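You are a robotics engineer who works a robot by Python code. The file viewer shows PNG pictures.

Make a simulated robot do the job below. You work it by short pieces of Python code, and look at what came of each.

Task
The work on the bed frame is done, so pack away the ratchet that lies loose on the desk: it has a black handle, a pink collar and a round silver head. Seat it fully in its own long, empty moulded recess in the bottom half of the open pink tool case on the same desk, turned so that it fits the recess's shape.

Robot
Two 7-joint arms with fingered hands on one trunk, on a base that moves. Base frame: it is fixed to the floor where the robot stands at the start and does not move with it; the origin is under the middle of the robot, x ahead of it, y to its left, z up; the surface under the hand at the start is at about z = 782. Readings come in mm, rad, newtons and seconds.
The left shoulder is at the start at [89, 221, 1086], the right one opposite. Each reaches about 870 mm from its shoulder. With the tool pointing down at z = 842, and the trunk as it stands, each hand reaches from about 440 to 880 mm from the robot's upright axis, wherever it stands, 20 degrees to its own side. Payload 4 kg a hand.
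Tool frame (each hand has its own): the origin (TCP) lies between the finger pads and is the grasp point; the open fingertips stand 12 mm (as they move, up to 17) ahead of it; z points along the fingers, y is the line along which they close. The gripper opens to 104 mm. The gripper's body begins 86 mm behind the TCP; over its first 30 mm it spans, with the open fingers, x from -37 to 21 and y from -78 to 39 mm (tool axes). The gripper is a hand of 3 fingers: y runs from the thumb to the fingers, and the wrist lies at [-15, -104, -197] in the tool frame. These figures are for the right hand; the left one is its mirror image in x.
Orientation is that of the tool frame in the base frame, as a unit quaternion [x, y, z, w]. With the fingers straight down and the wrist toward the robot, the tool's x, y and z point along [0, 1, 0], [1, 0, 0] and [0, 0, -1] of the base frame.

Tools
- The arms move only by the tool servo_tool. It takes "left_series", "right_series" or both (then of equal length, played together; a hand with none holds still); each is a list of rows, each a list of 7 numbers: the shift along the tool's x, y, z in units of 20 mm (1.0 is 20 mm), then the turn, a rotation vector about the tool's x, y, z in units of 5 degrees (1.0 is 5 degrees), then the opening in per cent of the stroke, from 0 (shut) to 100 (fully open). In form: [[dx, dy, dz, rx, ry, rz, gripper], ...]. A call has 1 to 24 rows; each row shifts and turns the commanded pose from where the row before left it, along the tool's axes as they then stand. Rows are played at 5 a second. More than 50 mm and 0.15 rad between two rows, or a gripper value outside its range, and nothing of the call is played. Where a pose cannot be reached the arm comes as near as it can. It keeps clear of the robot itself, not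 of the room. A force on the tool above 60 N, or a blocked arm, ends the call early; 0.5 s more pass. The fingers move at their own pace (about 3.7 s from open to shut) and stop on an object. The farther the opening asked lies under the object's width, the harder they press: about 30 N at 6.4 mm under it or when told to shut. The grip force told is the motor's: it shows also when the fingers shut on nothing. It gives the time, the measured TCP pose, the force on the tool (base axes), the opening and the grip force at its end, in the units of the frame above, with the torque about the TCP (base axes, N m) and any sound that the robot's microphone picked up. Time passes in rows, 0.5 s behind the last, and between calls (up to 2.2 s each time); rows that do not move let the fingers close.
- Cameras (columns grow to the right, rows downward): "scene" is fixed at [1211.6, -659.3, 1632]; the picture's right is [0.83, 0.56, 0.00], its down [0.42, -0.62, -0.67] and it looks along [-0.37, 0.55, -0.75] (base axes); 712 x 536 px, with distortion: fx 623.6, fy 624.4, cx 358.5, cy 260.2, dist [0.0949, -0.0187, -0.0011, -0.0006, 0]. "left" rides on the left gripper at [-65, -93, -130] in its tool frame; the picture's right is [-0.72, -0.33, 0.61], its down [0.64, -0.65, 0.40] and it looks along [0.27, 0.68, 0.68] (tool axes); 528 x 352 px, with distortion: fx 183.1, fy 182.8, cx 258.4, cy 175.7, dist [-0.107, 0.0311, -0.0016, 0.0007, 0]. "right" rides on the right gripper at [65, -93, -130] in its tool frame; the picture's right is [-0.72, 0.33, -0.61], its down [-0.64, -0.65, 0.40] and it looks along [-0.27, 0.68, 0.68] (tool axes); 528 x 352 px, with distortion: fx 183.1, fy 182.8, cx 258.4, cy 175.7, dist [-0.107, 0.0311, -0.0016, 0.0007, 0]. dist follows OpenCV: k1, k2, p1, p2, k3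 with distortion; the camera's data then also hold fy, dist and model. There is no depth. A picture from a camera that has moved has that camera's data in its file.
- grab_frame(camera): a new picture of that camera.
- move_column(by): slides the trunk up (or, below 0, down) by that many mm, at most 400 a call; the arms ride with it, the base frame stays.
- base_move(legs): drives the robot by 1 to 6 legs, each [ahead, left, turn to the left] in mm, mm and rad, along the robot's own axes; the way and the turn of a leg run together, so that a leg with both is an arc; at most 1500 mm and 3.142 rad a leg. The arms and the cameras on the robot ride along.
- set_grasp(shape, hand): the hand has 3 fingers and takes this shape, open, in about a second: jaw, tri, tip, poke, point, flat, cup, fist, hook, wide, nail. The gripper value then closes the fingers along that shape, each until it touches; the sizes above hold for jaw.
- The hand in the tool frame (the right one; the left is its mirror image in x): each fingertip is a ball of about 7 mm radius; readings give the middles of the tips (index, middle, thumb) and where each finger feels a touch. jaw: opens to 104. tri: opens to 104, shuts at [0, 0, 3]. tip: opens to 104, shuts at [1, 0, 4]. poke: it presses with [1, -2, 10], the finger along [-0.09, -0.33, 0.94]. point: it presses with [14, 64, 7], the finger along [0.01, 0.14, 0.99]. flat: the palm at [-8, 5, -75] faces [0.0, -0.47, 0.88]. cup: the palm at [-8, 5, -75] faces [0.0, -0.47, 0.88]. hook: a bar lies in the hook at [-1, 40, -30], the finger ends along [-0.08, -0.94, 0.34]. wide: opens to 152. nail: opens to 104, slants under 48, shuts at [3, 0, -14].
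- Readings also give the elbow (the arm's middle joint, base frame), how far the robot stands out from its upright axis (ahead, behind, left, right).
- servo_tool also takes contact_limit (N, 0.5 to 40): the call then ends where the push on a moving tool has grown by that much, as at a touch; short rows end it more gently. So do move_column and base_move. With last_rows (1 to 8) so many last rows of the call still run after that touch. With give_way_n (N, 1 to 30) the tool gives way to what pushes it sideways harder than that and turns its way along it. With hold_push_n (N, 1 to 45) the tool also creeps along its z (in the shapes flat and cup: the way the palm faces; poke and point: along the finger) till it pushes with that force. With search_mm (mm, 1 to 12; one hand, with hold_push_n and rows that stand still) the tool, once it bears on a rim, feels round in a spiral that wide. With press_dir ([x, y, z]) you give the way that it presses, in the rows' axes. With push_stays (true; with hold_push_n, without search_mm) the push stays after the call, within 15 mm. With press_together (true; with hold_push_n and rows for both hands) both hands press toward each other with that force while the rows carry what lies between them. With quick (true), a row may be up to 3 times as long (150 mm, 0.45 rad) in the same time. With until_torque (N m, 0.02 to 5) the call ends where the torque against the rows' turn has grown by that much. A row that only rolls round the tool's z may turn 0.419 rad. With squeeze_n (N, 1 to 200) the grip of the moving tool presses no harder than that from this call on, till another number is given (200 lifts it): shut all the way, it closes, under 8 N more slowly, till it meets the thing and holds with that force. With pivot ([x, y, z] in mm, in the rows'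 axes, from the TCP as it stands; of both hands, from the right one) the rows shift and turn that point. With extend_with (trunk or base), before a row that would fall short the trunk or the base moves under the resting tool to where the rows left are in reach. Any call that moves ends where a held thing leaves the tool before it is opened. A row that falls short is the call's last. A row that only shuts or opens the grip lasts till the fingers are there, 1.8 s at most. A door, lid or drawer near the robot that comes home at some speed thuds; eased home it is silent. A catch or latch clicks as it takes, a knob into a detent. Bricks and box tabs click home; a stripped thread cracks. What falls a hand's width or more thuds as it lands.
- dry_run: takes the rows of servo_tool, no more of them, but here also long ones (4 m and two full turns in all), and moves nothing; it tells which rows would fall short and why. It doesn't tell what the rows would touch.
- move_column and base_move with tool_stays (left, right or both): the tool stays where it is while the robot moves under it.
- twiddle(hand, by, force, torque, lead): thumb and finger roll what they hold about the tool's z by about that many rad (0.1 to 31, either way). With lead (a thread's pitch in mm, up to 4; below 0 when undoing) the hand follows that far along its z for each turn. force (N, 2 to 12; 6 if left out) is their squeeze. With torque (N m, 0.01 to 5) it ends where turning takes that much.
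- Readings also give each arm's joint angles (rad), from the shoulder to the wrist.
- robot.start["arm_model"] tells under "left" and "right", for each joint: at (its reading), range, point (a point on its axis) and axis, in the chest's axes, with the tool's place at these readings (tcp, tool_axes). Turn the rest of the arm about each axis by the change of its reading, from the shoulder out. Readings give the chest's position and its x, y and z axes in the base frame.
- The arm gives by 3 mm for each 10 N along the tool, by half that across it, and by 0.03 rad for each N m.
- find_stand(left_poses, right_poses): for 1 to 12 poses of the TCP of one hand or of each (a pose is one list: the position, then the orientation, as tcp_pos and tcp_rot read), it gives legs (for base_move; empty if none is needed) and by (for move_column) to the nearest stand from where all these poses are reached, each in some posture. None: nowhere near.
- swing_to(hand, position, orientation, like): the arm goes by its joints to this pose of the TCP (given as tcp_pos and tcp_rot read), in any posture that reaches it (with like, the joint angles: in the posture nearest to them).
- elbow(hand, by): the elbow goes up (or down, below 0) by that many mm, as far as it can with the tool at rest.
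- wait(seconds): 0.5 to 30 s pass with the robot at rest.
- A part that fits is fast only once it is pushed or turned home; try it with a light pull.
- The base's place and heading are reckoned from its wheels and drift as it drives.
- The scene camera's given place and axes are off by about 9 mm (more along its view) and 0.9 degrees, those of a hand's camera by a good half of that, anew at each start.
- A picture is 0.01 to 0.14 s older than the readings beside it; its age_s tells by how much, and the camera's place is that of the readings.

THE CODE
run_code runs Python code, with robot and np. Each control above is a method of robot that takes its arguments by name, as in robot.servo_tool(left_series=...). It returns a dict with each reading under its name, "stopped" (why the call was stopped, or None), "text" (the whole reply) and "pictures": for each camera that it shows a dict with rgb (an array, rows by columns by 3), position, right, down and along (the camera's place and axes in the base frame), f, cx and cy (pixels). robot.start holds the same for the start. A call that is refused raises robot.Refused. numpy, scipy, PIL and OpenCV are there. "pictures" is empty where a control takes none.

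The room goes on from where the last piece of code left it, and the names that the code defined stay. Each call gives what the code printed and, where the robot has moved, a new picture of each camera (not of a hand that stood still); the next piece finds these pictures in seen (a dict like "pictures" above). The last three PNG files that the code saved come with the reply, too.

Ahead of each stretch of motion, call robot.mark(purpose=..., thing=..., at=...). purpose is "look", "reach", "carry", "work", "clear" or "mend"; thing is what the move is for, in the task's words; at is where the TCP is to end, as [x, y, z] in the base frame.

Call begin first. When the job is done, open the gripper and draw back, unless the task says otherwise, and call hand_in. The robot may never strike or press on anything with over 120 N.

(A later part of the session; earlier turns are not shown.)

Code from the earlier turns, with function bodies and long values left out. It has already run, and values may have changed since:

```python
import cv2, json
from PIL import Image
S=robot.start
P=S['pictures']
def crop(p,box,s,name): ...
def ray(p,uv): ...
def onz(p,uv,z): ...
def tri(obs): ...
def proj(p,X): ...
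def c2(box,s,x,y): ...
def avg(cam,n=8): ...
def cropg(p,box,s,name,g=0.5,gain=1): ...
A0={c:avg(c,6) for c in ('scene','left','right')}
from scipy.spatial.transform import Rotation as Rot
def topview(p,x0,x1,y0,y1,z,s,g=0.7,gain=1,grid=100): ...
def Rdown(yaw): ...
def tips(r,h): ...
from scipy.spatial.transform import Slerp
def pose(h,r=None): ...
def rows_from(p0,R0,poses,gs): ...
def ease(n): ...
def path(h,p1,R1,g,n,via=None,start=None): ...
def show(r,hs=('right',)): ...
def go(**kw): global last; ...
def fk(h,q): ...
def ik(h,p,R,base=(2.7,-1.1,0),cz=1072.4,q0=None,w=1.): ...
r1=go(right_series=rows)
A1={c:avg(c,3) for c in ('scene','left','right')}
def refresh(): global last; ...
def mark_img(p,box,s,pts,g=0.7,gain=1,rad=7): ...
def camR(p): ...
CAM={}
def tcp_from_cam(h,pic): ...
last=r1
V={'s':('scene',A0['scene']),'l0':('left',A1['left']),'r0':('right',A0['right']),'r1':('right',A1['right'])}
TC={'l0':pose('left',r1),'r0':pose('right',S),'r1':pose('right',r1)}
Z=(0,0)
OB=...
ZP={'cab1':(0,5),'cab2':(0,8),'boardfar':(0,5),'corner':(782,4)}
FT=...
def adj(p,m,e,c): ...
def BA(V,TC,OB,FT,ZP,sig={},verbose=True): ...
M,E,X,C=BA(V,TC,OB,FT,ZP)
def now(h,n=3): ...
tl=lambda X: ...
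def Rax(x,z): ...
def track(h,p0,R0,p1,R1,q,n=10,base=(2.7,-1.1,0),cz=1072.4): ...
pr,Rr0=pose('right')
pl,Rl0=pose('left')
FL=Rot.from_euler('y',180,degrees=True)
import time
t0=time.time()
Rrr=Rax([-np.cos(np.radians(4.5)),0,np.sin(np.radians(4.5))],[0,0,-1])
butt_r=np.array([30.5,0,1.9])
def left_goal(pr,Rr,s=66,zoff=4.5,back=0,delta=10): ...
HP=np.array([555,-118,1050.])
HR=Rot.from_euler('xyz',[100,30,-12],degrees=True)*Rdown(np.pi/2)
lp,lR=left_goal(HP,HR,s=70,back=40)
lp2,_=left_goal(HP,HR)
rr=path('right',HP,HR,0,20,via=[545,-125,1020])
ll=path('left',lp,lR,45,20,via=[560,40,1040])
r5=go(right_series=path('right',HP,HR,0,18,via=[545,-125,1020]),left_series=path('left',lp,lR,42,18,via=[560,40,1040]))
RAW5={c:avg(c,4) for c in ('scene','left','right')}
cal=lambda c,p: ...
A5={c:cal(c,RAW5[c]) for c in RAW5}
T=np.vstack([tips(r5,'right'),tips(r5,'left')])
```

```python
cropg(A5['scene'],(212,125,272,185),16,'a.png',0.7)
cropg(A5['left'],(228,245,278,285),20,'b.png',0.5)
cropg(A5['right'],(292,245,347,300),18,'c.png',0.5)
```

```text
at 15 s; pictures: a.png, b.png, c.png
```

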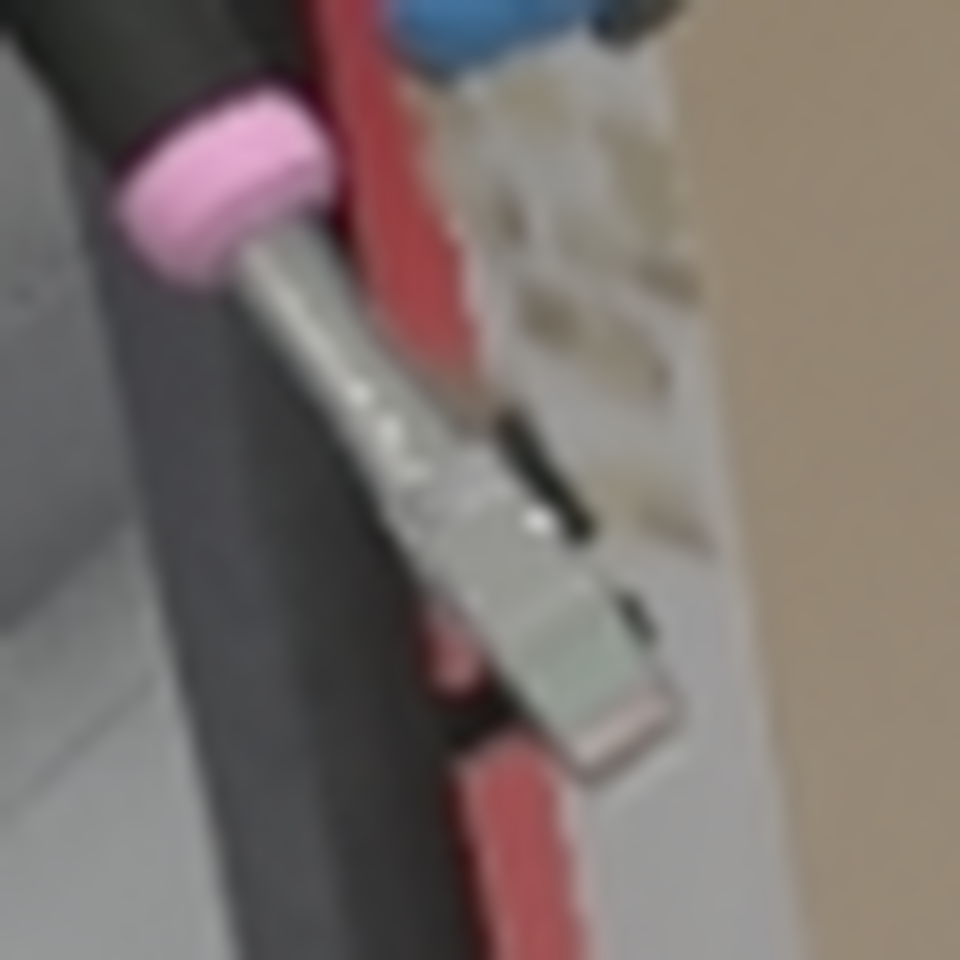

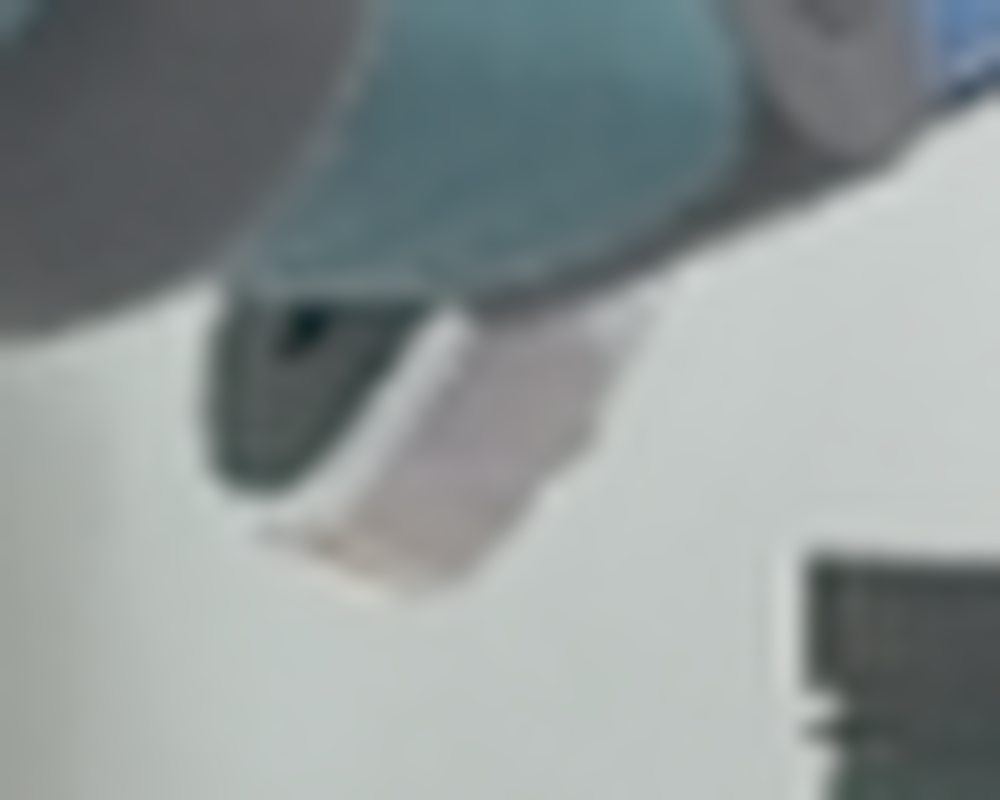

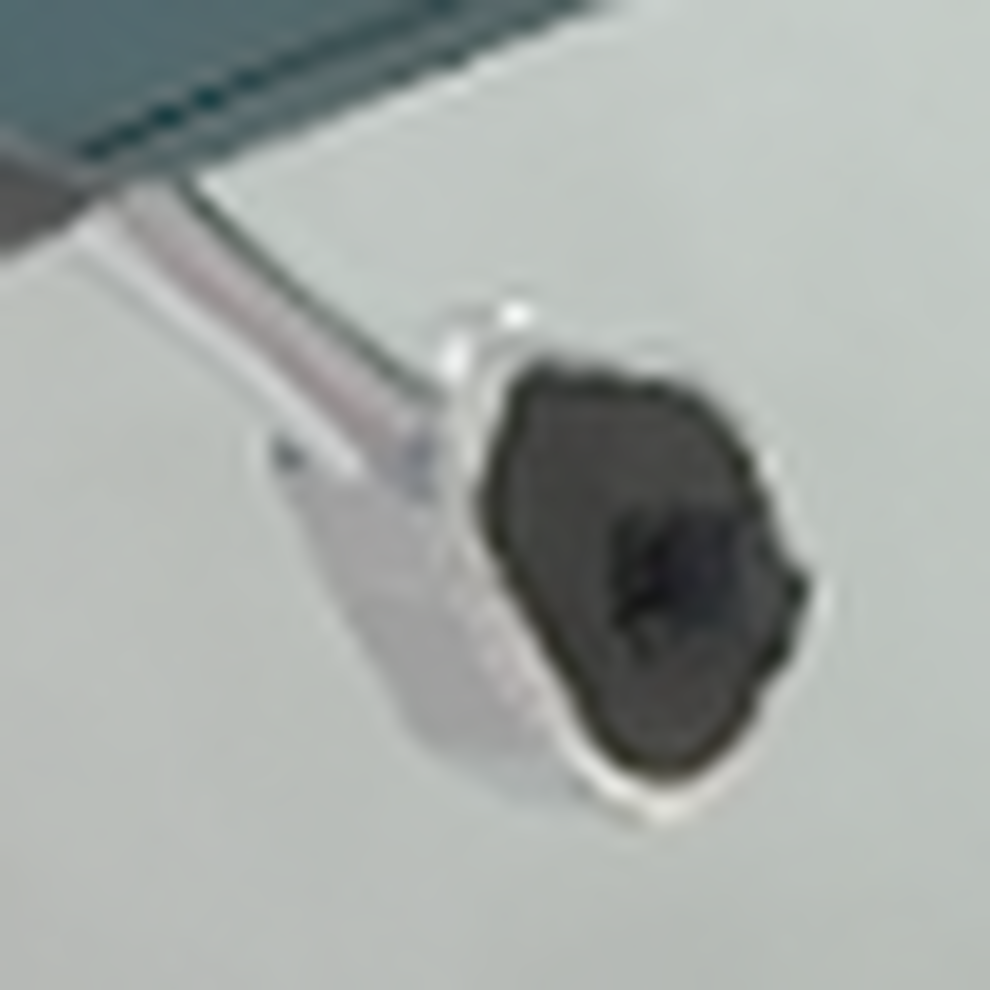

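```python
for h,r,pic in [('left',S,P['left']),('left',r1,A1['left']),('left',r5,RAW5['left']),('left',r5,seen['left']),('right',S,P['right']),('right',r1,A1['right']),('right',r5,RAW5['right']),('right',r5,seen['right'])]:
    p,R=pose(h,r); print(h,R.inv().apply(pic['position']-p).round(1),np.degrees((CAM[h][1].inv()*R.inv()*Rot.from_matrix(camR(pic))).as_rotvec()).round(2))
NOM={'left':np.array([-65,-93,-130.]),'right':np.array([65,-93,-130.])}
def tcp_est(h,r,pic):
    p,R=pose(h,r); R2=Rot.from_matrix(camR(pic))*CAM[h][1].inv(); p2=pic['position']-R2.apply(NOM[h])
    return (p+p2)/2,Rot.concatenate([R,R2]).mean()
def nomcam(h,T,pic):
    q=dict(pic); Rm=(T[1]*CAM[h][1]).as_matrix(); q.update(position=T[0]+T[1].apply(NOM[h]),right=Rm[:,0],down=Rm[:,1],along=Rm[:,2]); return q
def addview(k,h,r,pic):
    TC[k]=tcp_est(h,r,pic); V[k]=(h,nomcam(h,TC[k],pic))
addview('l0','left',r1,A1['left']);addview('r0','right',S,A0['right']);addview('r1','right',r1,A1['right']);addview('l5','left',r5,RAW5['left']);addview('r5','right',r5,RAW5['right'])
V['s5']=('scene',RAW5['scene'])
fr=r5['right_fingertips'];fl5=r5['left_fingertips'];b6=(180,130);b8=(150,30)
FT=FT[:13]+[('l5',fl5[0],'l5',c2(b6,6,450,354)),('l5',fl5[1],'l5',c2(b6,6,384,413)),('r5',[.8,-16.5,2.8],'l5',c2(b6,6,833,497)),
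('l5',fl5[2],'r5',c2(b6,6,393,863)),('l5',fl5[0],'s5',c2(b8,8,752,572)),('l5',fl5[1],'s5',c2(b8,8,806,644)),('l5',fl5[2],'s5',c2(b8,8,722,760)),('r5',fr[1],'s5',c2(b8,8,487,638))]
OB['h_butt']={'r5':c2(b6,6,290,392),'l5':c2(b6,6,918,323)}
OB['h_drivetip']={'r5':c2((292,245),18,762,600),'s5':c2((212,125),16,435,735)}
OB['h_drivebase']={'r5':c2((292,245),18,650,580),'s5':c2((212,125),16,508,692)}
OB['h_button']={'l5':c2((228,245),20,285,325),'s5':c2((212,125),16,642,613)}
OB['h_collar']={'l5':c2(b6,6,583,638),'s5':c2((212,125),16,228,185)}
OB['bottle']['l5']=c2(b6,6,567,857)
M,E,X,C=BA(V,TC,OB,FT,ZP,sig={k:[1.2]*3+[.004]*3 for k in TC})
def truepose(k): return TC[k][0]+E[k][:3],Rot.from_rotvec(E[k][3:])*TC[k][1]
for k in ('r5','l5'):
    p,R=truepose(k); print(k,p.round(1),{n:R.inv().apply(X[n]-p).round(1).tolist() for n in X if n.startswith('h_')})
```

```text
left [ -67.4  -93.  -129. ] [-0. -0.  0.]
left [ -67.4  -92.9 -129.1] [-0.05  0.02  0.03]
left [ -63.8  -91.7 -129.8] [-0.03  0.14  0.09]
left [ -63.8  -91.7 -129.8] [-0.03  0.14  0.09]
right [  64.8  -91.5 -128.6] [-0. -0. -0.]
right [  63.7  -94.5 -129.5] [-0.1   0.13 -0.13]
right [  64.6  -92.6 -130. ] [ 0.01  0.03 -0.03]
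right [  64.6  -92.6 -130. ] [ 0.01  0.03 -0.03]
[('corner', 's', [-0.5, -1.0]), ('collar', 's', [1.1, -0.0]), ('cab2', 'r0', [-0.2, -1.0]), ('jar', 's', [-0.9, 0.3]), ('c1', 'r0', [-0.2, 1.9]), ('c2', 'r0', [0.4, 1.0])]
scene [-3.8  3.7  7.8] [-0.34 -0.15 -0.09]
left [ 3.1 -0.3  0. ] [0.29 0.32 0.1 ]
right [ 0.8 -2.3  5.3] [-0.48 -0.18  0.14]
l0 [ 0.4 -0.3  0. ] [-0.18 -0.07 -0.06]
r0 [ 0.6 -1.   0.2] [0.06 0.04 0.02]
r1 [-0.4  1.7  0.5] [-0.12 -0.05 -0.04]
l5 [-0.2  0.1 -0.8] [ 0.11 -0.05  0.05]
r5 [-0.2 -0.2  0.5] [0.03 0.05 0.  ]
corner [435.8 -92.9 779.9]
face [ 621.4 -122.8  794.8]
butt [ 484.8 -129.   790.7]
collar [ 569.6 -125.1  789.7]
cab1 [551.1 627.6  -0.9]
cab2 [ 1.0822e+03  6.7970e+02 -8.0000e-01]
boardfar [4.940e+01 1.032e+03 1.000e-01]
door [763.7 639.  918.9]
bottle [ 713.5 -359.4  972.2]
jar [ 771.9 -263.6  854.7]
lid [1141.  -298.8  867.1]
c1 [1135.9  -82.5  811.4]
c2 [1317.3  -77.1  809.2]
c3 [1320.2 -185.2  812.3]
c4 [1138.2 -191.7  814.9]
h_butt [ 530.2 -109.6 1065.9]
h_drivetip [ 634.6 -145.1  986.4]
h_drivebase [ 638.3 -138.2  988.7]
h_button [ 644.9 -125.8  993. ]
h_collar [ 597.2 -122.8 1020.4]
r5 [ 555.  -117.9 1050.7] {'h_butt': [30.1, -0.5, 2.8], 'h_drivetip': [-104.6, -11.7, -12.0], 'h_drivebase': [-105.3, -10.0, -4.1], 'h_button': [-106.4, -6.9, 10.3], 'h_collar': [-51.8, -5.7, 3.2]}
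l5 [ 595.6  -75.3 1034.3] {'h_butt': [-68.6, -0.1, 41.8], 'h_drivetip': [64.3, -16.2, 65.5], 'h_drivebase': [65.6, -13.1, 58.1], 'h_button': [68.0, -7.4, 44.8], 'h_collar': [13.0, -6.5, 47.4]}
at 15 s; pictures: none, as the robot has not moved
```

```python
PROF=[(0,5.5),(9,9.6),(40,10),(80,8.5),(80.1,10.3),(88,10.3),(91,7),(91.1,4),(121,4)]
DR=137
def pear(r=13.3,back=18,w=6.5):
    t=np.radians(np.linspace(-112,112,20)); q=np.c_[DR+r*np.cos(t),r*np.sin(t)]; return np.vstack([[DR-back,-w],q,[DR-back,w],[DR-back,-w]])
def model_lines(o,R,cam):
    L=[]; c=R.inv().apply(cam-o); n=np.array([0,-c[2],c[1]]);n/=np.linalg.norm(n)
    for sg in(1,-1): L.append(np.array([[x,0,0]+sg*r*n for x,r in PROF]))
    t=np.linspace(0,2*np.pi,30)
    for x,r in (PROF[0],PROF[4]): L.append(np.c_[np.full(30,x),r*np.cos(t),r*np.sin(t)])
    for z in(-6,6): L.append(np.c_[pear(),np.full(23,z)])
    sq=np.array([[1,1],[1,-1],[-1,-1],[-1,1],[1,1]])*3.15+[DR,0]
    for z in(6,14.5): L.append(np.c_[sq,np.full(5,z)])
    L.append(np.c_[DR+3*np.cos(t),3*np.sin(t),np.full(30,-8)])
    L.append(np.array([[18,10*np.sign(c[1]),0],[58,9.5*np.sign(c[1]),0]]))
    return [R.apply(l)+o for l in L]
def over(p,box,s,L,g=.55,gain=1,pts=[]):
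    im=mark_img(p,box,s,pts,g,gain)
    for l in L: cv2.polylines(im,[((proj(p,l)-box[:2]+.5)*s).astype(np.int32)],False,(0,255,0),1)
    return im
hc=X['h_drivebase']*.57+X['h_button']*.43; ax=hc-X['h_butt']; ax/=np.linalg.norm(ax)
vd=C['s5']['position']-hc; zz=np.cross(ax,vd); zz*=np.sign(zz@(X['h_drivetip']-hc))
Rat=Rax(ax,zz); oat=X['h_butt']
for k in('r5','l5'): print(k,(truepose(k)[1].inv()*Rat).as_matrix().round(3))
for k,box,s,n in [('s5',(190,85,270,180),11,'a'),('r5',(215,180,345,298),9,'b'),('l5',(228,170,345,285),9,'c')]:
    Image.fromarray(over(C[k],box,s,model_lines(oat,Rat,C[k]['position']))).save(n+'.png')
```

```text
r5 [[-0.998 -0.058  0.019]
 [-0.06   0.971 -0.231]
 [-0.005 -0.231 -0.973]]
l5 [[ 0.994  0.039 -0.102]
 [-0.078  0.911 -0.405]
 [ 0.077  0.41   0.909]]
at 15 s; pictures: a.png, b.png, c.png
```

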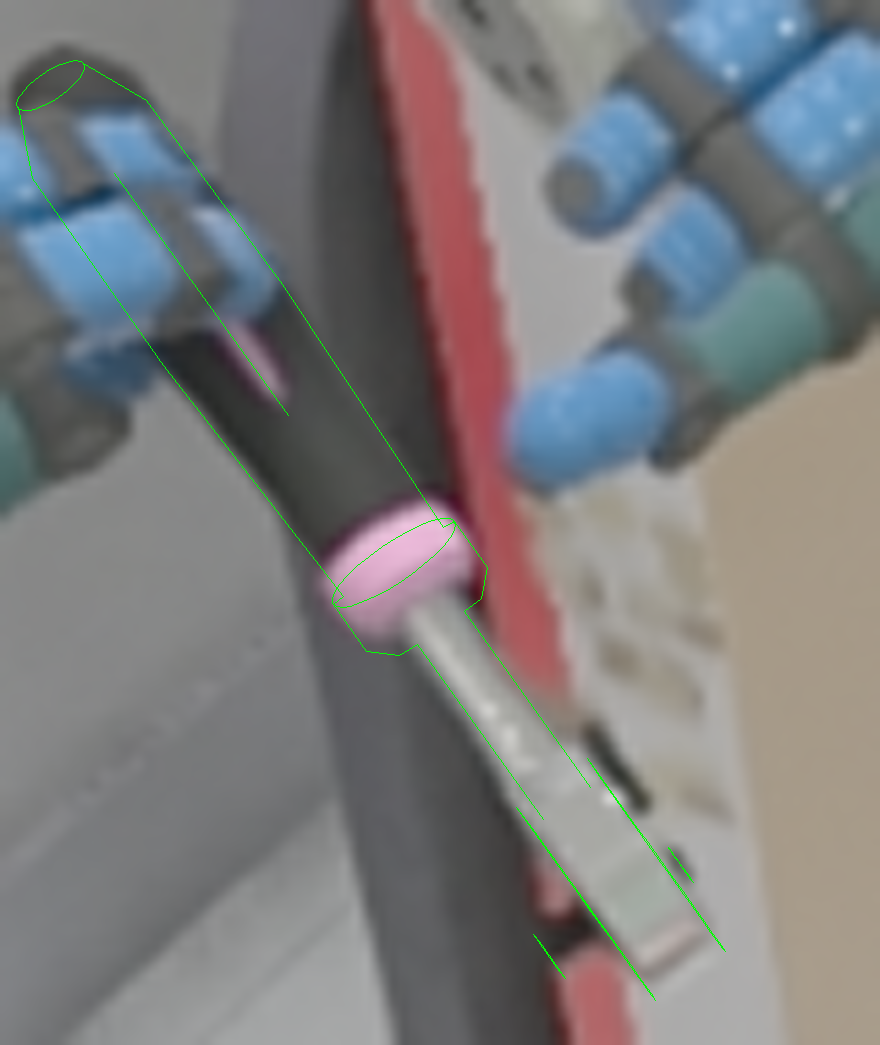

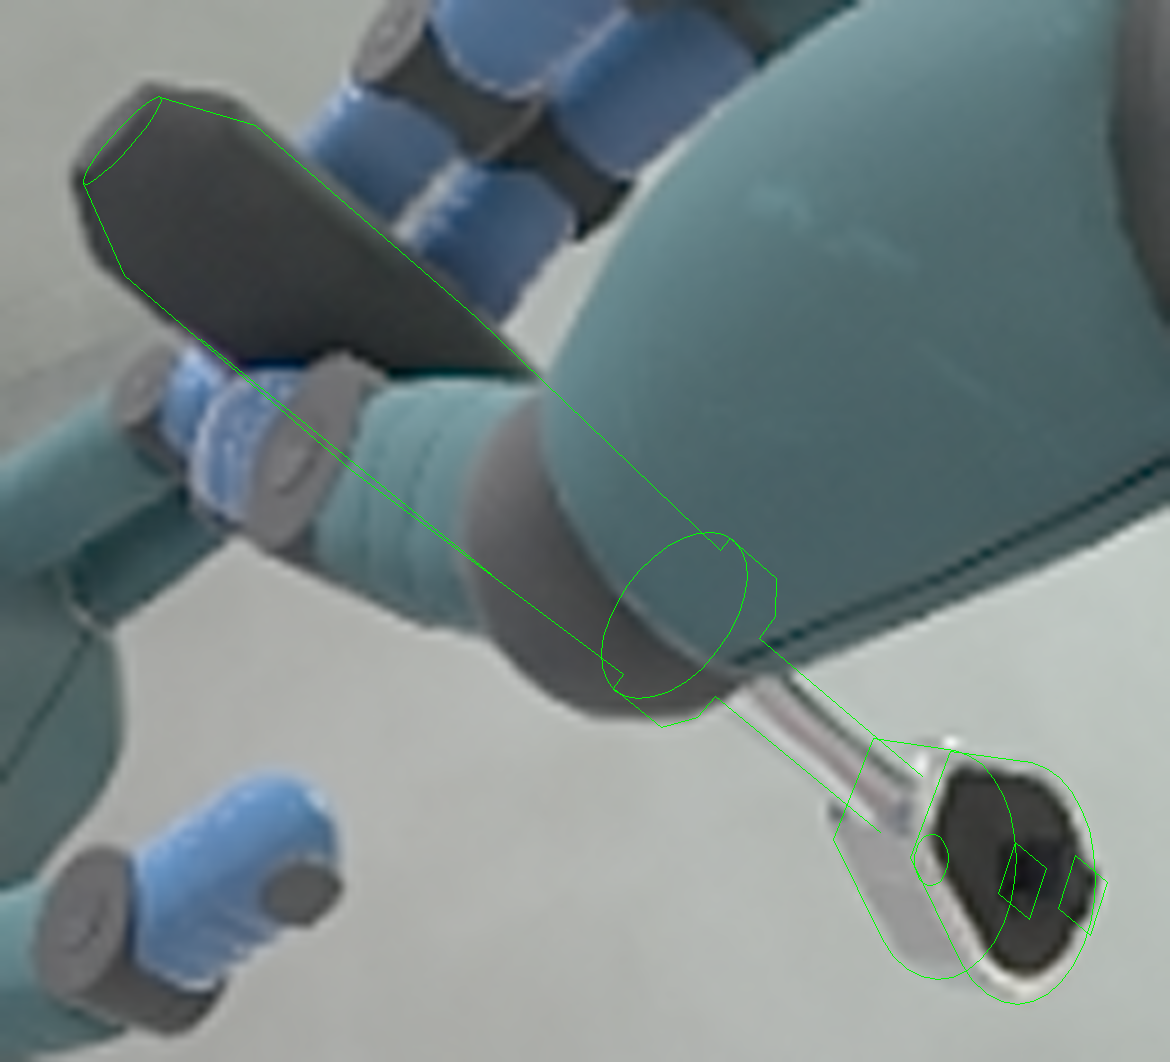

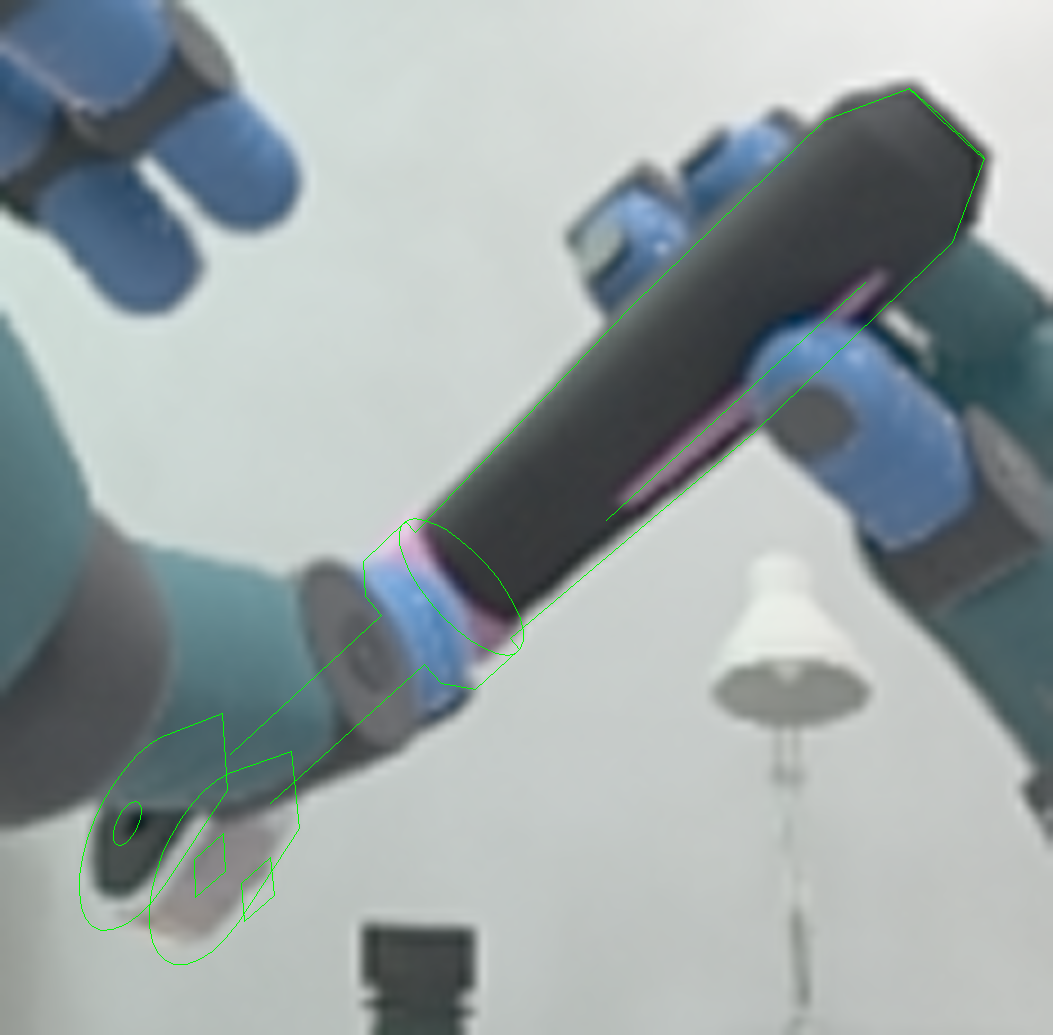

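```python
Rl_goal=Rat*Rot.from_euler('x',-12,degrees=True); pl_goal=oat+Rat.apply([63.5,0,0.3])-Rl_goal.apply([0,-.5,4.3])
pt,Rt=truepose('l5'); print(pl_goal,Rt.inv().apply(pl_goal-pt),np.degrees((Rt.inv()*Rl_goal).as_rotvec()))
robot.mark(purpose='reach',thing='ratchet',at=[float(v) for v in pl_goal.round()])
r6=go(left_series=path('left',pl_goal,Rl_goal,34,7,via=pl_goal-Rl_goal.apply([-1,0,22]),start=(pt,Rt)),contact_limit=5)
show(r6)
def views(r,n=3,cs=('scene','left','right')):
    raw={c:avg(c,n) for c in cs}
    return raw,{c:cal(c,raw[c] if c=='scene' else nomcam(c,tcp_est(c,r,raw[c]),raw[c])) for c in cs}
RAW6,A6=views(r6)
T=np.vstack([tips(r6,'right'),tips(r6,'left')]); print(Rat.inv().apply(T-oat).round(1))
for k,box,s,n in [('scene',(180,80,270,180),10,'a'),('right',(200,170,345,298),7,'b'),('left',(190,170,345,285),7,'c')]:
    Image.fromarray(over(A6[k],box,s,model_lines(oat,Rat,A6[k]['position']),pts=T)).save(n+'.png')
```

```text
[ 583.45016557 -116.85913801 1031.7983177 ] [-5.10293355 -3.74027562 42.93300966] [12.11980682 -4.89886801 -3.97381845]
t 17.8 stopped None base [2.2, -0.1, -0.001] out [657.0, 304.0, 304.0, 369.0]
{'tcp_pos': [583.8, -116.8, 1031.7], 'tcp_rot': [0.758, 0.1, -0.287, 0.577], 'contact_force': [-0.5, -0.5, 1.0], 'torque': [-0.01, 0.01, -0.01], 'finger_gap': 33.7, 'gripper_force': 0.0, 'shape': 'jaw', 'fingertips': [[-6.4, 23.8, 3.9], [11.6, 24.8, 4.6], [-0.1, -24.7, 3.1]], 'joint angles': [0.799, 0.171, -0.295, 1.299, 2.192, -0.949, -0.705], 'elbow': [332.1, 234.1, 874.7]}
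t 17.8 stopped None base [2.2, -0.1, -0.001] out [657.0, 304.0, 304.0, 369.0]
{'tcp_pos': [554.9, -117.6, 1050.0], 'tcp_rot': [0.264, 0.593, 0.756, -0.086], 'contact_force': [0.0, 0.3, -1.2], 'torque': [0.0, 0.03, 0.02], 'finger_gap': 15.0, 'gripper_force': 24.8, 'shape': 'jaw', 'fingertips': [[6.9, 13.1, 3.1], [-9.5, 13.8, 4.1], [0.1, -17.2, 2.7]], 'touch': [[7.0, 9.0, 2.5], [-10.3, 9.7, 3.9], [0.0, -12.5, 3.2]], 'joint angles': [0.222, 0.272, 0.033, 1.92, 2.325, -0.595, -0.873], 'elbow': [175.4, -310.5, 780.8]}
[[ 22.6  13.7  -3.8]
 [ 38.9  15.1  -5.3]
 [ 31.2 -15.2   3.4]
 [ 57.3  23.7  -5.4]
 [ 75.3  24.9  -4.8]
 [ 63.8 -23.9   4. ]]
at 18 s; pictures: scene, left, a.png, b.png, c.png
```

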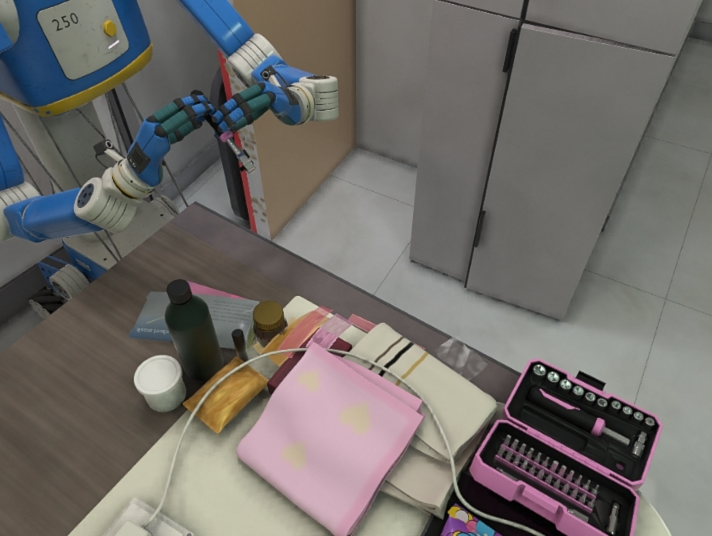

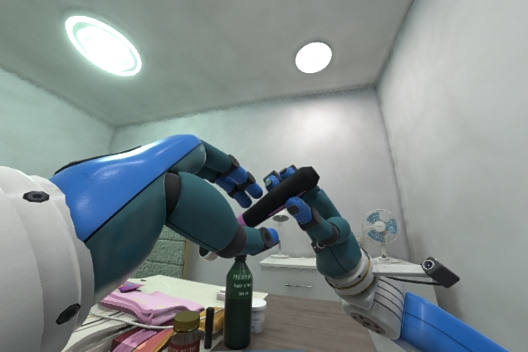

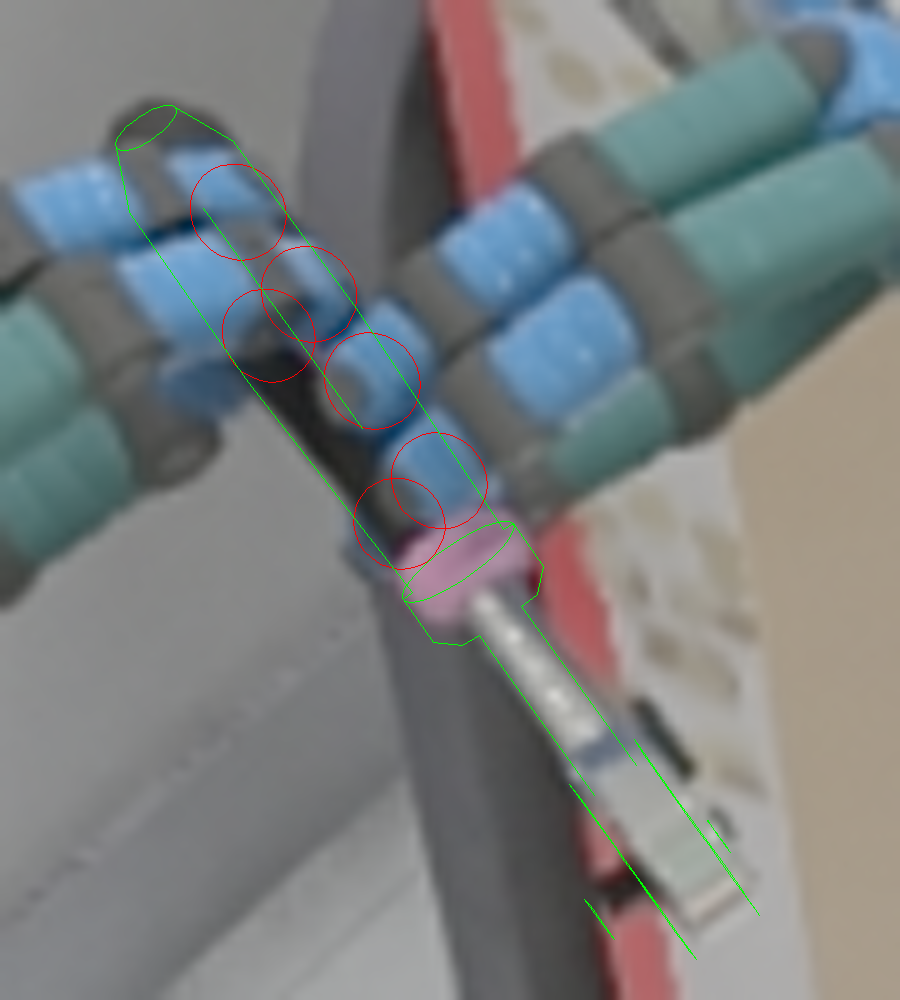

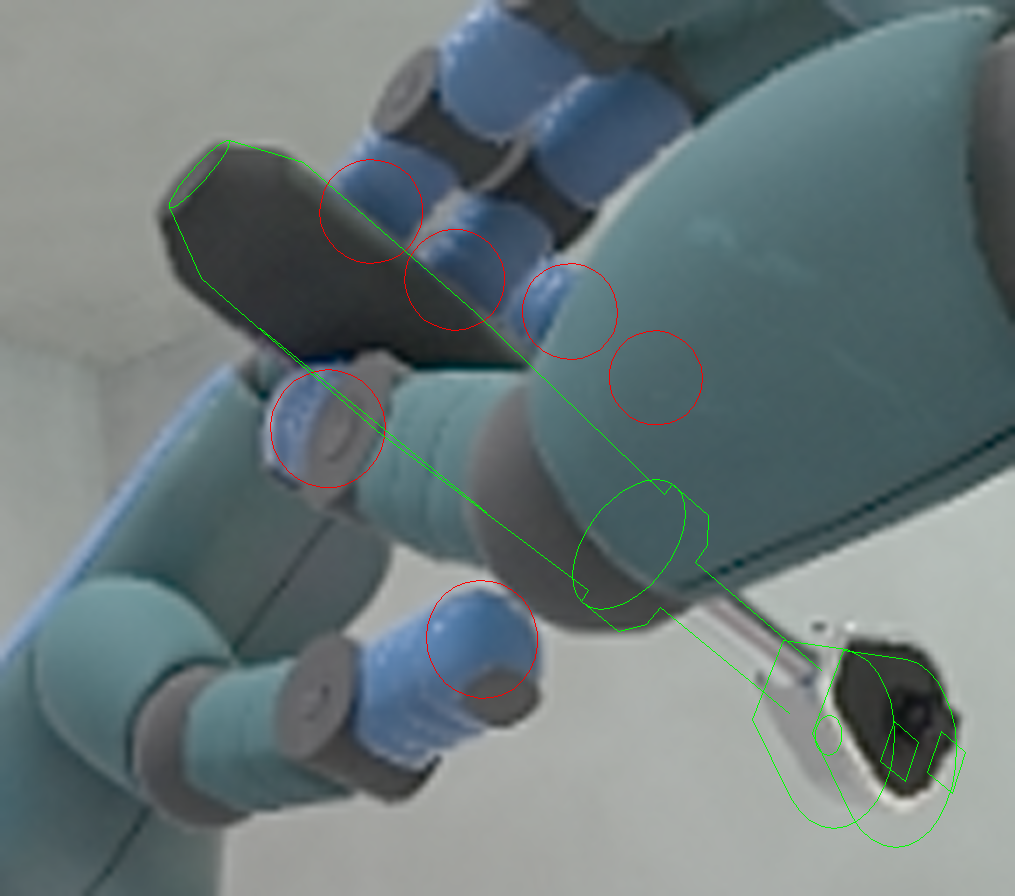

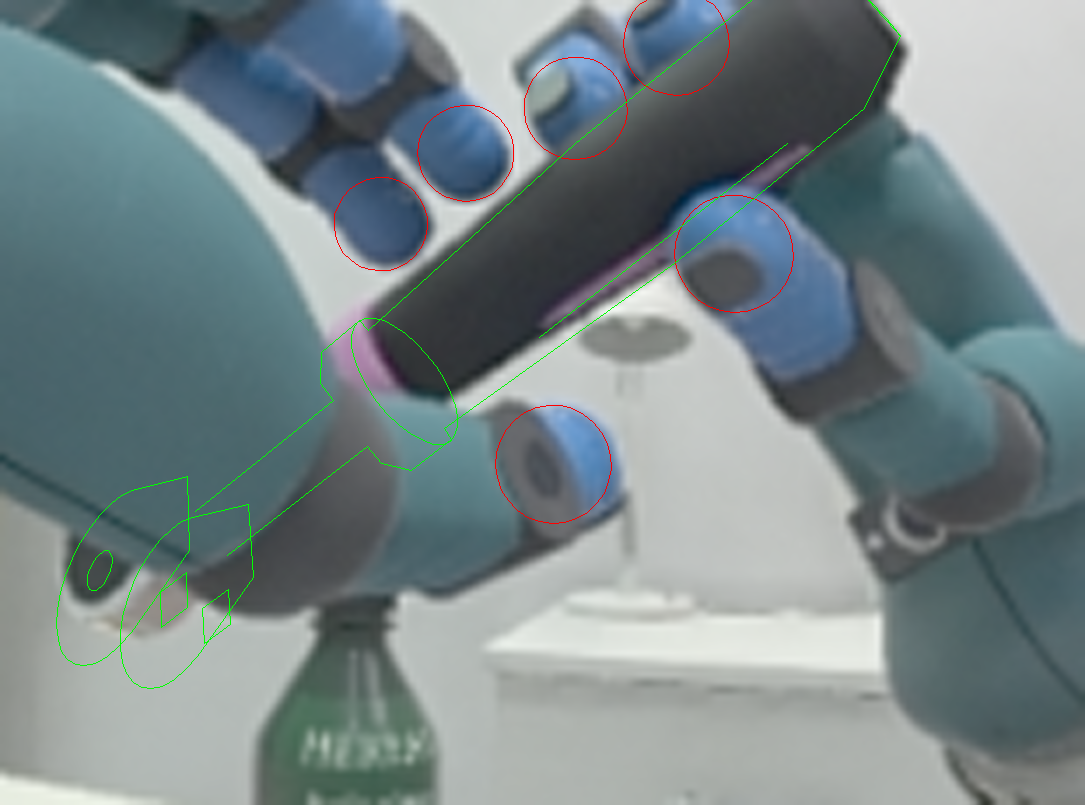

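```python
r7=go(left_series=[[-0.1,0.05,0,0,0,0,0]]+[[0,0,0,0,0,0,0]]*3,squeeze_n=25)
show(r7)
RAW7,A7=views(r7,2)
T=np.vstack([tips(r7,'right'),tips(r7,'left')]); print(Rat.inv().apply(T-oat).round(1))
for k,box,s,n in [('scene',(180,80,270,180),8,'a'),('left',(190,160,345,285),7,'c')]:
    Image.fromarray(over(A7[k],box,s,model_lines(oat,Rat,A7[k]['position']),pts=T)).save(n+'.png')
```

```text
t 19.0 stopped None base [2.2, -0.1, -0.001] out [656.0, 304.0, 305.0, 369.0]
{'tcp_pos': [581.2, -116.9, 1034.2], 'tcp_rot': [0.758, 0.101, -0.285, 0.577], 'contact_force': [-0.8, -1.1, -0.3], 'mean force': [-0.22, -0.03, -0.02], 'torque': [0.01, -0.01, 0.02], 'finger_gap': 14.1, 'gripper_force': 25.1, 'shape': 'jaw', 'fingertips': [[-6.0, 13.6, 4.2], [10.8, 14.1, 3.8], [0.7, -15.0, 2.6]], 'touch': [[-5.6, 9.3, 3.9], [10.3, 8.8, 4.4], [-1.1, -10.0, 3.0]], 'joint angles': [0.799, 0.173, -0.295, 1.311, 2.189, -0.942, -0.696], 'elbow': [332.6, 234.2, 876.4]}
t 19.0 stopped None base [2.2, -0.1, -0.001] out [656.0, 304.0, 305.0, 369.0]
{'tcp_pos': [554.9, -117.6, 1050.0], 'tcp_rot': [0.264, 0.593, 0.756, -0.088], 'contact_force': [0.8, -0.1, -1.8], 'mean force': [-0.3, 0.04, -1.59], 'torque': [0.05, 0.12, 0.03], 'finger_gap': 14.9, 'gripper_force': 24.7, 'shape': 'jaw', 'fingertips': [[6.9, 13.1, 3.1], [-10.4, 13.3, 2.6], [0.1, -17.2, 2.7]], 'touch': [[6.8, 9.1, 2.6], [-11.2, 8.6, 4.0], [-0.1, -13.0, 3.1]], 'joint angles': [0.222, 0.272, 0.033, 1.92, 2.325, -0.593, -0.873], 'elbow': [175.4, -310.5, 780.8]}
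[[ 22.6  13.7  -3.8]
 [ 39.9  15.   -3.8]
 [ 31.2 -15.2   3.4]
 [ 54.3  14.7  -2.6]
 [ 71.   15.2  -3.1]
 [ 61.1 -13.6   1.8]]
at 19 s; pictures: scene, left, a.png, c.png
```

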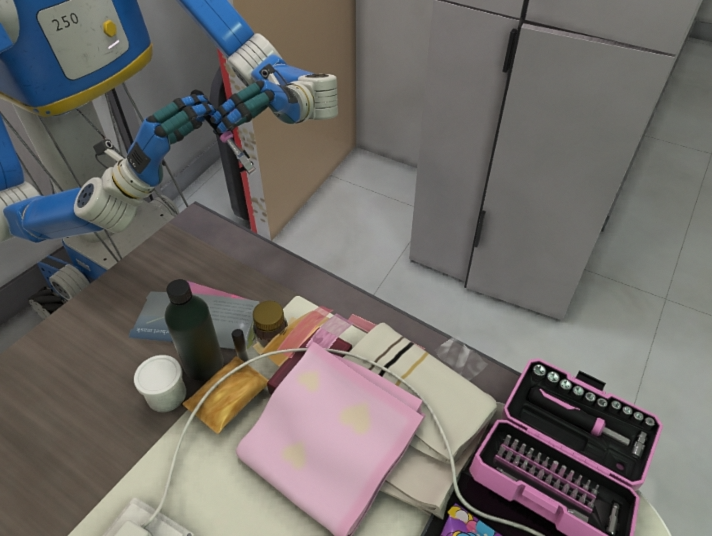

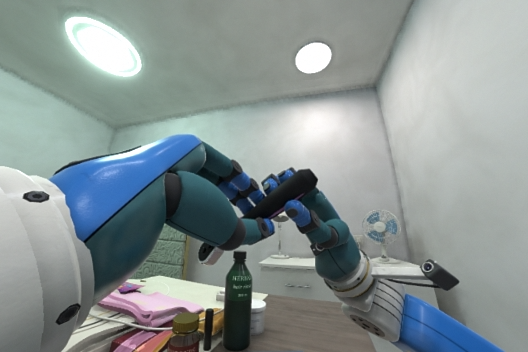

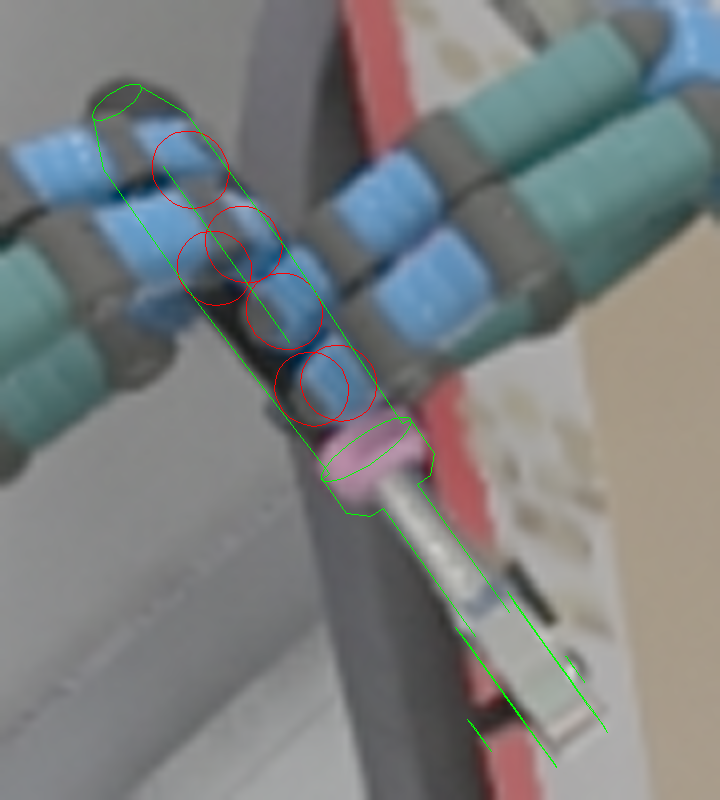

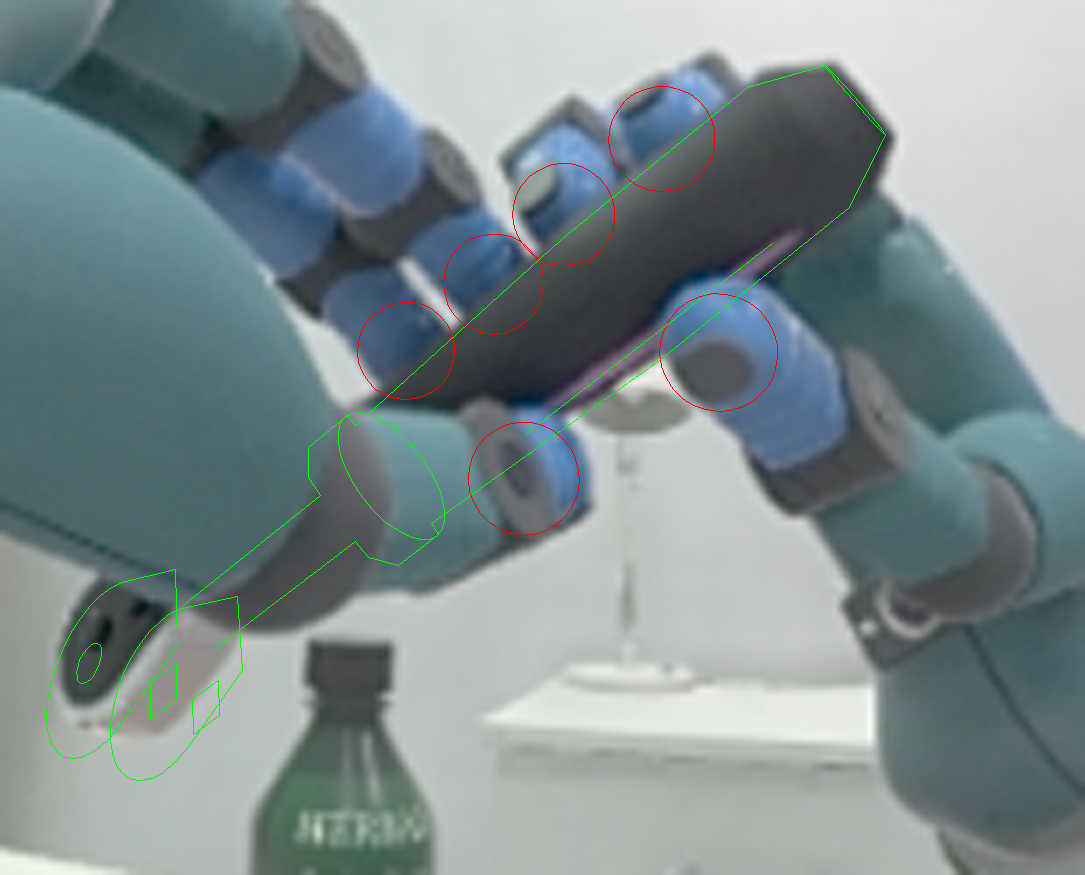

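```python
cs=C['s']
for z in (800,830,860,890): print(z,onz(cs,(45,116),z).round(),onz(cs,(150,62),z).round())
print('board',onz(cs,(270,239),0).round(),onz(C['r1'],c2(Z,3,465,392),0).round(),onz(C['r1'],c2(Z,3,428,368),0).round(),'door',onz(cs,(467,288),0).round())
print('wheels',onz(C['r1'],c2(Z,3,190,762),60).round(),onz(C['r1'],c2(Z,3,478,512),60).round())
def Rplace(yaw=2,pitch=10,delta=12): return Rot.from_euler('z',yaw,degrees=True)*Rot.from_euler('y',pitch,degrees=True)*Rdown(-np.pi/2)*Rot.from_euler('x',-delta,degrees=True)
pr,Rr0=pose('right');pl,Rl0=pose('left')
for st in [(800,170,-30),(850,175,-35),(780,170,-35)]:
    Rb=Rot.from_euler('z',st[2],degrees=True); o=np.array([st[0],st[1],0])
    pc=Rb.inv().apply(np.array([1220,-90,950])-o); Rc=Rb.inv()*Rplace()
    a=track('left',pl,Rl0,pc,Rc,last['left_joint angles'])
    b=track('left',pc,Rc,Rb.inv().apply(np.array([1220,-165,810])-o),Rc,a[0])
    print(st,pc.round(),*a,'|',*b)
for pos,yw in [([420,-300,1030],20),([430,-320,1000],0),([400,-280,1060],30)]:
    print(pos,*track('right',pr,Rr0,pos,Rdown(np.radians(yw)),last['right_joint angles']))
```

```text
800 [ 15. -94. 800.] [ 38. 183. 800.]
830 [  58. -115.  830.] [ 80. 153. 830.]
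860 [ 102. -135.  860.] [123. 122. 860.]
890 [ 145. -156.  890.] [166.  91. 890.]
board [ 87. 431.   0.] [ 95. 436.   0.] [ 19. 420.   0.] door [773. 624.   0.]
wheels [ 298. -235.   60.] [296. 235.  60.]
(800, 170, -30) [494. -15. 950.] [ 1.01  0.86 -0.72  2.06  1.35 -1.08  0.34] 1.04 0.12 0 [ 338.  407. 1003.] 0.82 | [ 0.91  0.61 -0.94  1.78  1.1  -0.88  0.24] 0.32 0.04 0 [344. 347. 934.] 0.88
(850, 175, -35) [455.  -5. 950.] [ 0.95  0.91 -0.68  2.25  1.23 -1.13  0.56] 1.28 0.15 0 [323. 424. 997.] 0.77 | [ 0.83  0.66 -0.92  1.97  0.92 -0.93  0.45] 0.35 0.04 0 [325. 367. 921.] 0.93
(780, 170, -35) [510.  39. 950.] [ 0.92  0.98 -0.64  2.08  1.4  -1.07  0.31] 1.01 0.12 0 [ 309.  442. 1005.] 0.82 | [ 0.84  0.72 -0.86  1.81  1.13 -0.88  0.21] 0.33 0.04 0 [323. 383. 933.] 0.88
[420, -300, 1030] [-0.45  1.77  0.87  2.25  1.77 -1.16  0.4 ] 2.36 0.29 0.1 [  75. -535. 1155.] 0.22
[430, -320, 1000] [-0.52  1.79  0.85  2.31  1.51 -1.19  0.83] 3.9 1.26 0.4 [  76. -534. 1160.] 0.04
[400, -280, 1060] [-0.28  1.76  0.82  2.23  1.93 -1.23  0.25] 2.15 0.27 0 [  80. -536. 1153.] 0.33
at 19 s; pictures: none, as the robot has not moved
```

```python
RP=np.array([420,-275,1030.]);RR=Rdown(np.radians(50))
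LP=np.array([503,-62,945.]);LR=Rot.from_euler('z',30,degrees=True)*Rplace()
pb=pr+Rr0.apply([3,0,-50])
print(*track('right',pb,Rr0,RP,RR,last['right_joint angles']));print(*track('left',pl,Rl0,LP,LR,last['left_joint angles']))
rr=[[0,0,0,0,0,0,45],[.05,0,-.5,0,0,0,45],[.05,0,-1,0,0,0,45],[.05,0,-1,0,0,0,45]]+path('right',RP,RR,45,20,via=[490,-250,1060],start=(pb,Rr0))
ll=[[0]*7]*4+path('left',LP,LR,0,20,via=[550,-70,1010])
print(np.linalg.norm(np.array(rr)[:,3:6],axis=1).max(),np.linalg.norm(np.array(ll)[:,3:6],axis=1).max())
d=robot.dry_run(right_series=rr,left_series=ll);print(d['text'])
if d['text'].startswith('every row'):
    robot.mark(purpose='clear',thing='ratchet (right hand lets go)',at=[420,-275,1030])
    r=go(right_series=rr[:1])
    if r['right_finger_gap']>35 and r['left_finger_gap']>10:
        robot.mark(purpose='carry',thing='ratchet',at=[503,-62,945])
        r8=go(right_series=rr[1:],left_series=ll[1:])
```

```text
[ 0.08  1.79  0.31  2.14  2.11 -1.13 -0.23] 1.52 0.24 0 [ 102. -535. 1154.] 0.65
[ 1.08  0.73 -0.79  1.98  1.26 -1.09  0.4 ] 1.11 0.13 0 [363. 367. 999.] 0.8
1.2112071943058074 0.8116804405050735
every row is in reach
left fingertips at the last pose, as now bent (base frame): [[506.0, -77.0, 945.0], [520.0, -68.0, 942.0], [495.0, -50.0, 939.0]]
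right fingertips at the last pose, as now bent (base frame): [[423.0, -261.0, 1027.0], [437.0, -272.0, 1027.0], [409.0, -288.0, 1027.0]]
t 20.3 stopped None base [2.2, -0.1, -0.001] out [656.0, 304.0, 305.0, 368.0]
{'tcp_pos': [554.3, -117.1, 1049.3], 'tcp_rot': [0.261, 0.593, 0.756, -0.086], 'contact_force': [-0.8, 0.4, 1.0], 'mean force': [-0.05, 0.06, -0.65], 'torque': [-0.01, 0.02, -0.01], 'finger_gap': 47.2, 'gripper_force': 0.1, 'shape': 'jaw', 'fingertips': [[7.1, 29.8, 3.1], [-10.5, 30.0, 4.6], [0.1, -32.2, 2.9]], 'joint angles': [0.223, 0.271, 0.033, 1.918, 2.325, -0.597, -0.876], 'elbow': [173.6, -306.5, 783.2]}
t 25.4 stopped None base [2.2, -0.1, -0.001] out [550.0, 305.0, 447.0, 611.0]
{'tcp_pos': [502.8, -61.4, 945.1], 'tcp_rot': [0.95, 0.282, -0.056, 0.124], 'contact_force': [-0.1, -0.6, -0.3], 'torque': [0.0, 0.06, -0.01], 'finger_gap': 11.7, 'gripper_force': 24.9, 'shape': 'jaw', 'fingertips': [[-6.1, 14.6, 4.3], [10.4, 13.6, 3.9], [0.7, -15.0, 2.6]], 'touch': [[-6.1, 9.6, 4.4], [10.5, 8.8, 3.9], [-0.1, -9.7, 2.7]], 'joint angles': [1.127, 0.78, -0.853, 1.986, 1.295, -1.019, 0.424], 'elbow': [359.9, 379.7, 1019.9]}
{'tcp_pos': [419.0, -275.6, 1029.6], 'tcp_rot': [0.343, 0.939, -0.003, 0.003], 'contact_force': [-1.0, -1.0, -0.4], 'torque': [0.0, 0.02, 0.03], 'finger_gap': 47.3, 'gripper_force': 0.1, 'shape': 'jaw', 'fingertips': [[7.1, 29.8, 3.1], [-10.5, 30.0, 4.6], [-0.8, -30.6, 2.6]], 'joint angles': [0.073, 1.784, 0.326, 2.157, 2.096, -1.14, -0.213], 'elbow': [99.2, -535.6, 1154.7]}
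at 25 s; pictures: scene, right, left
```

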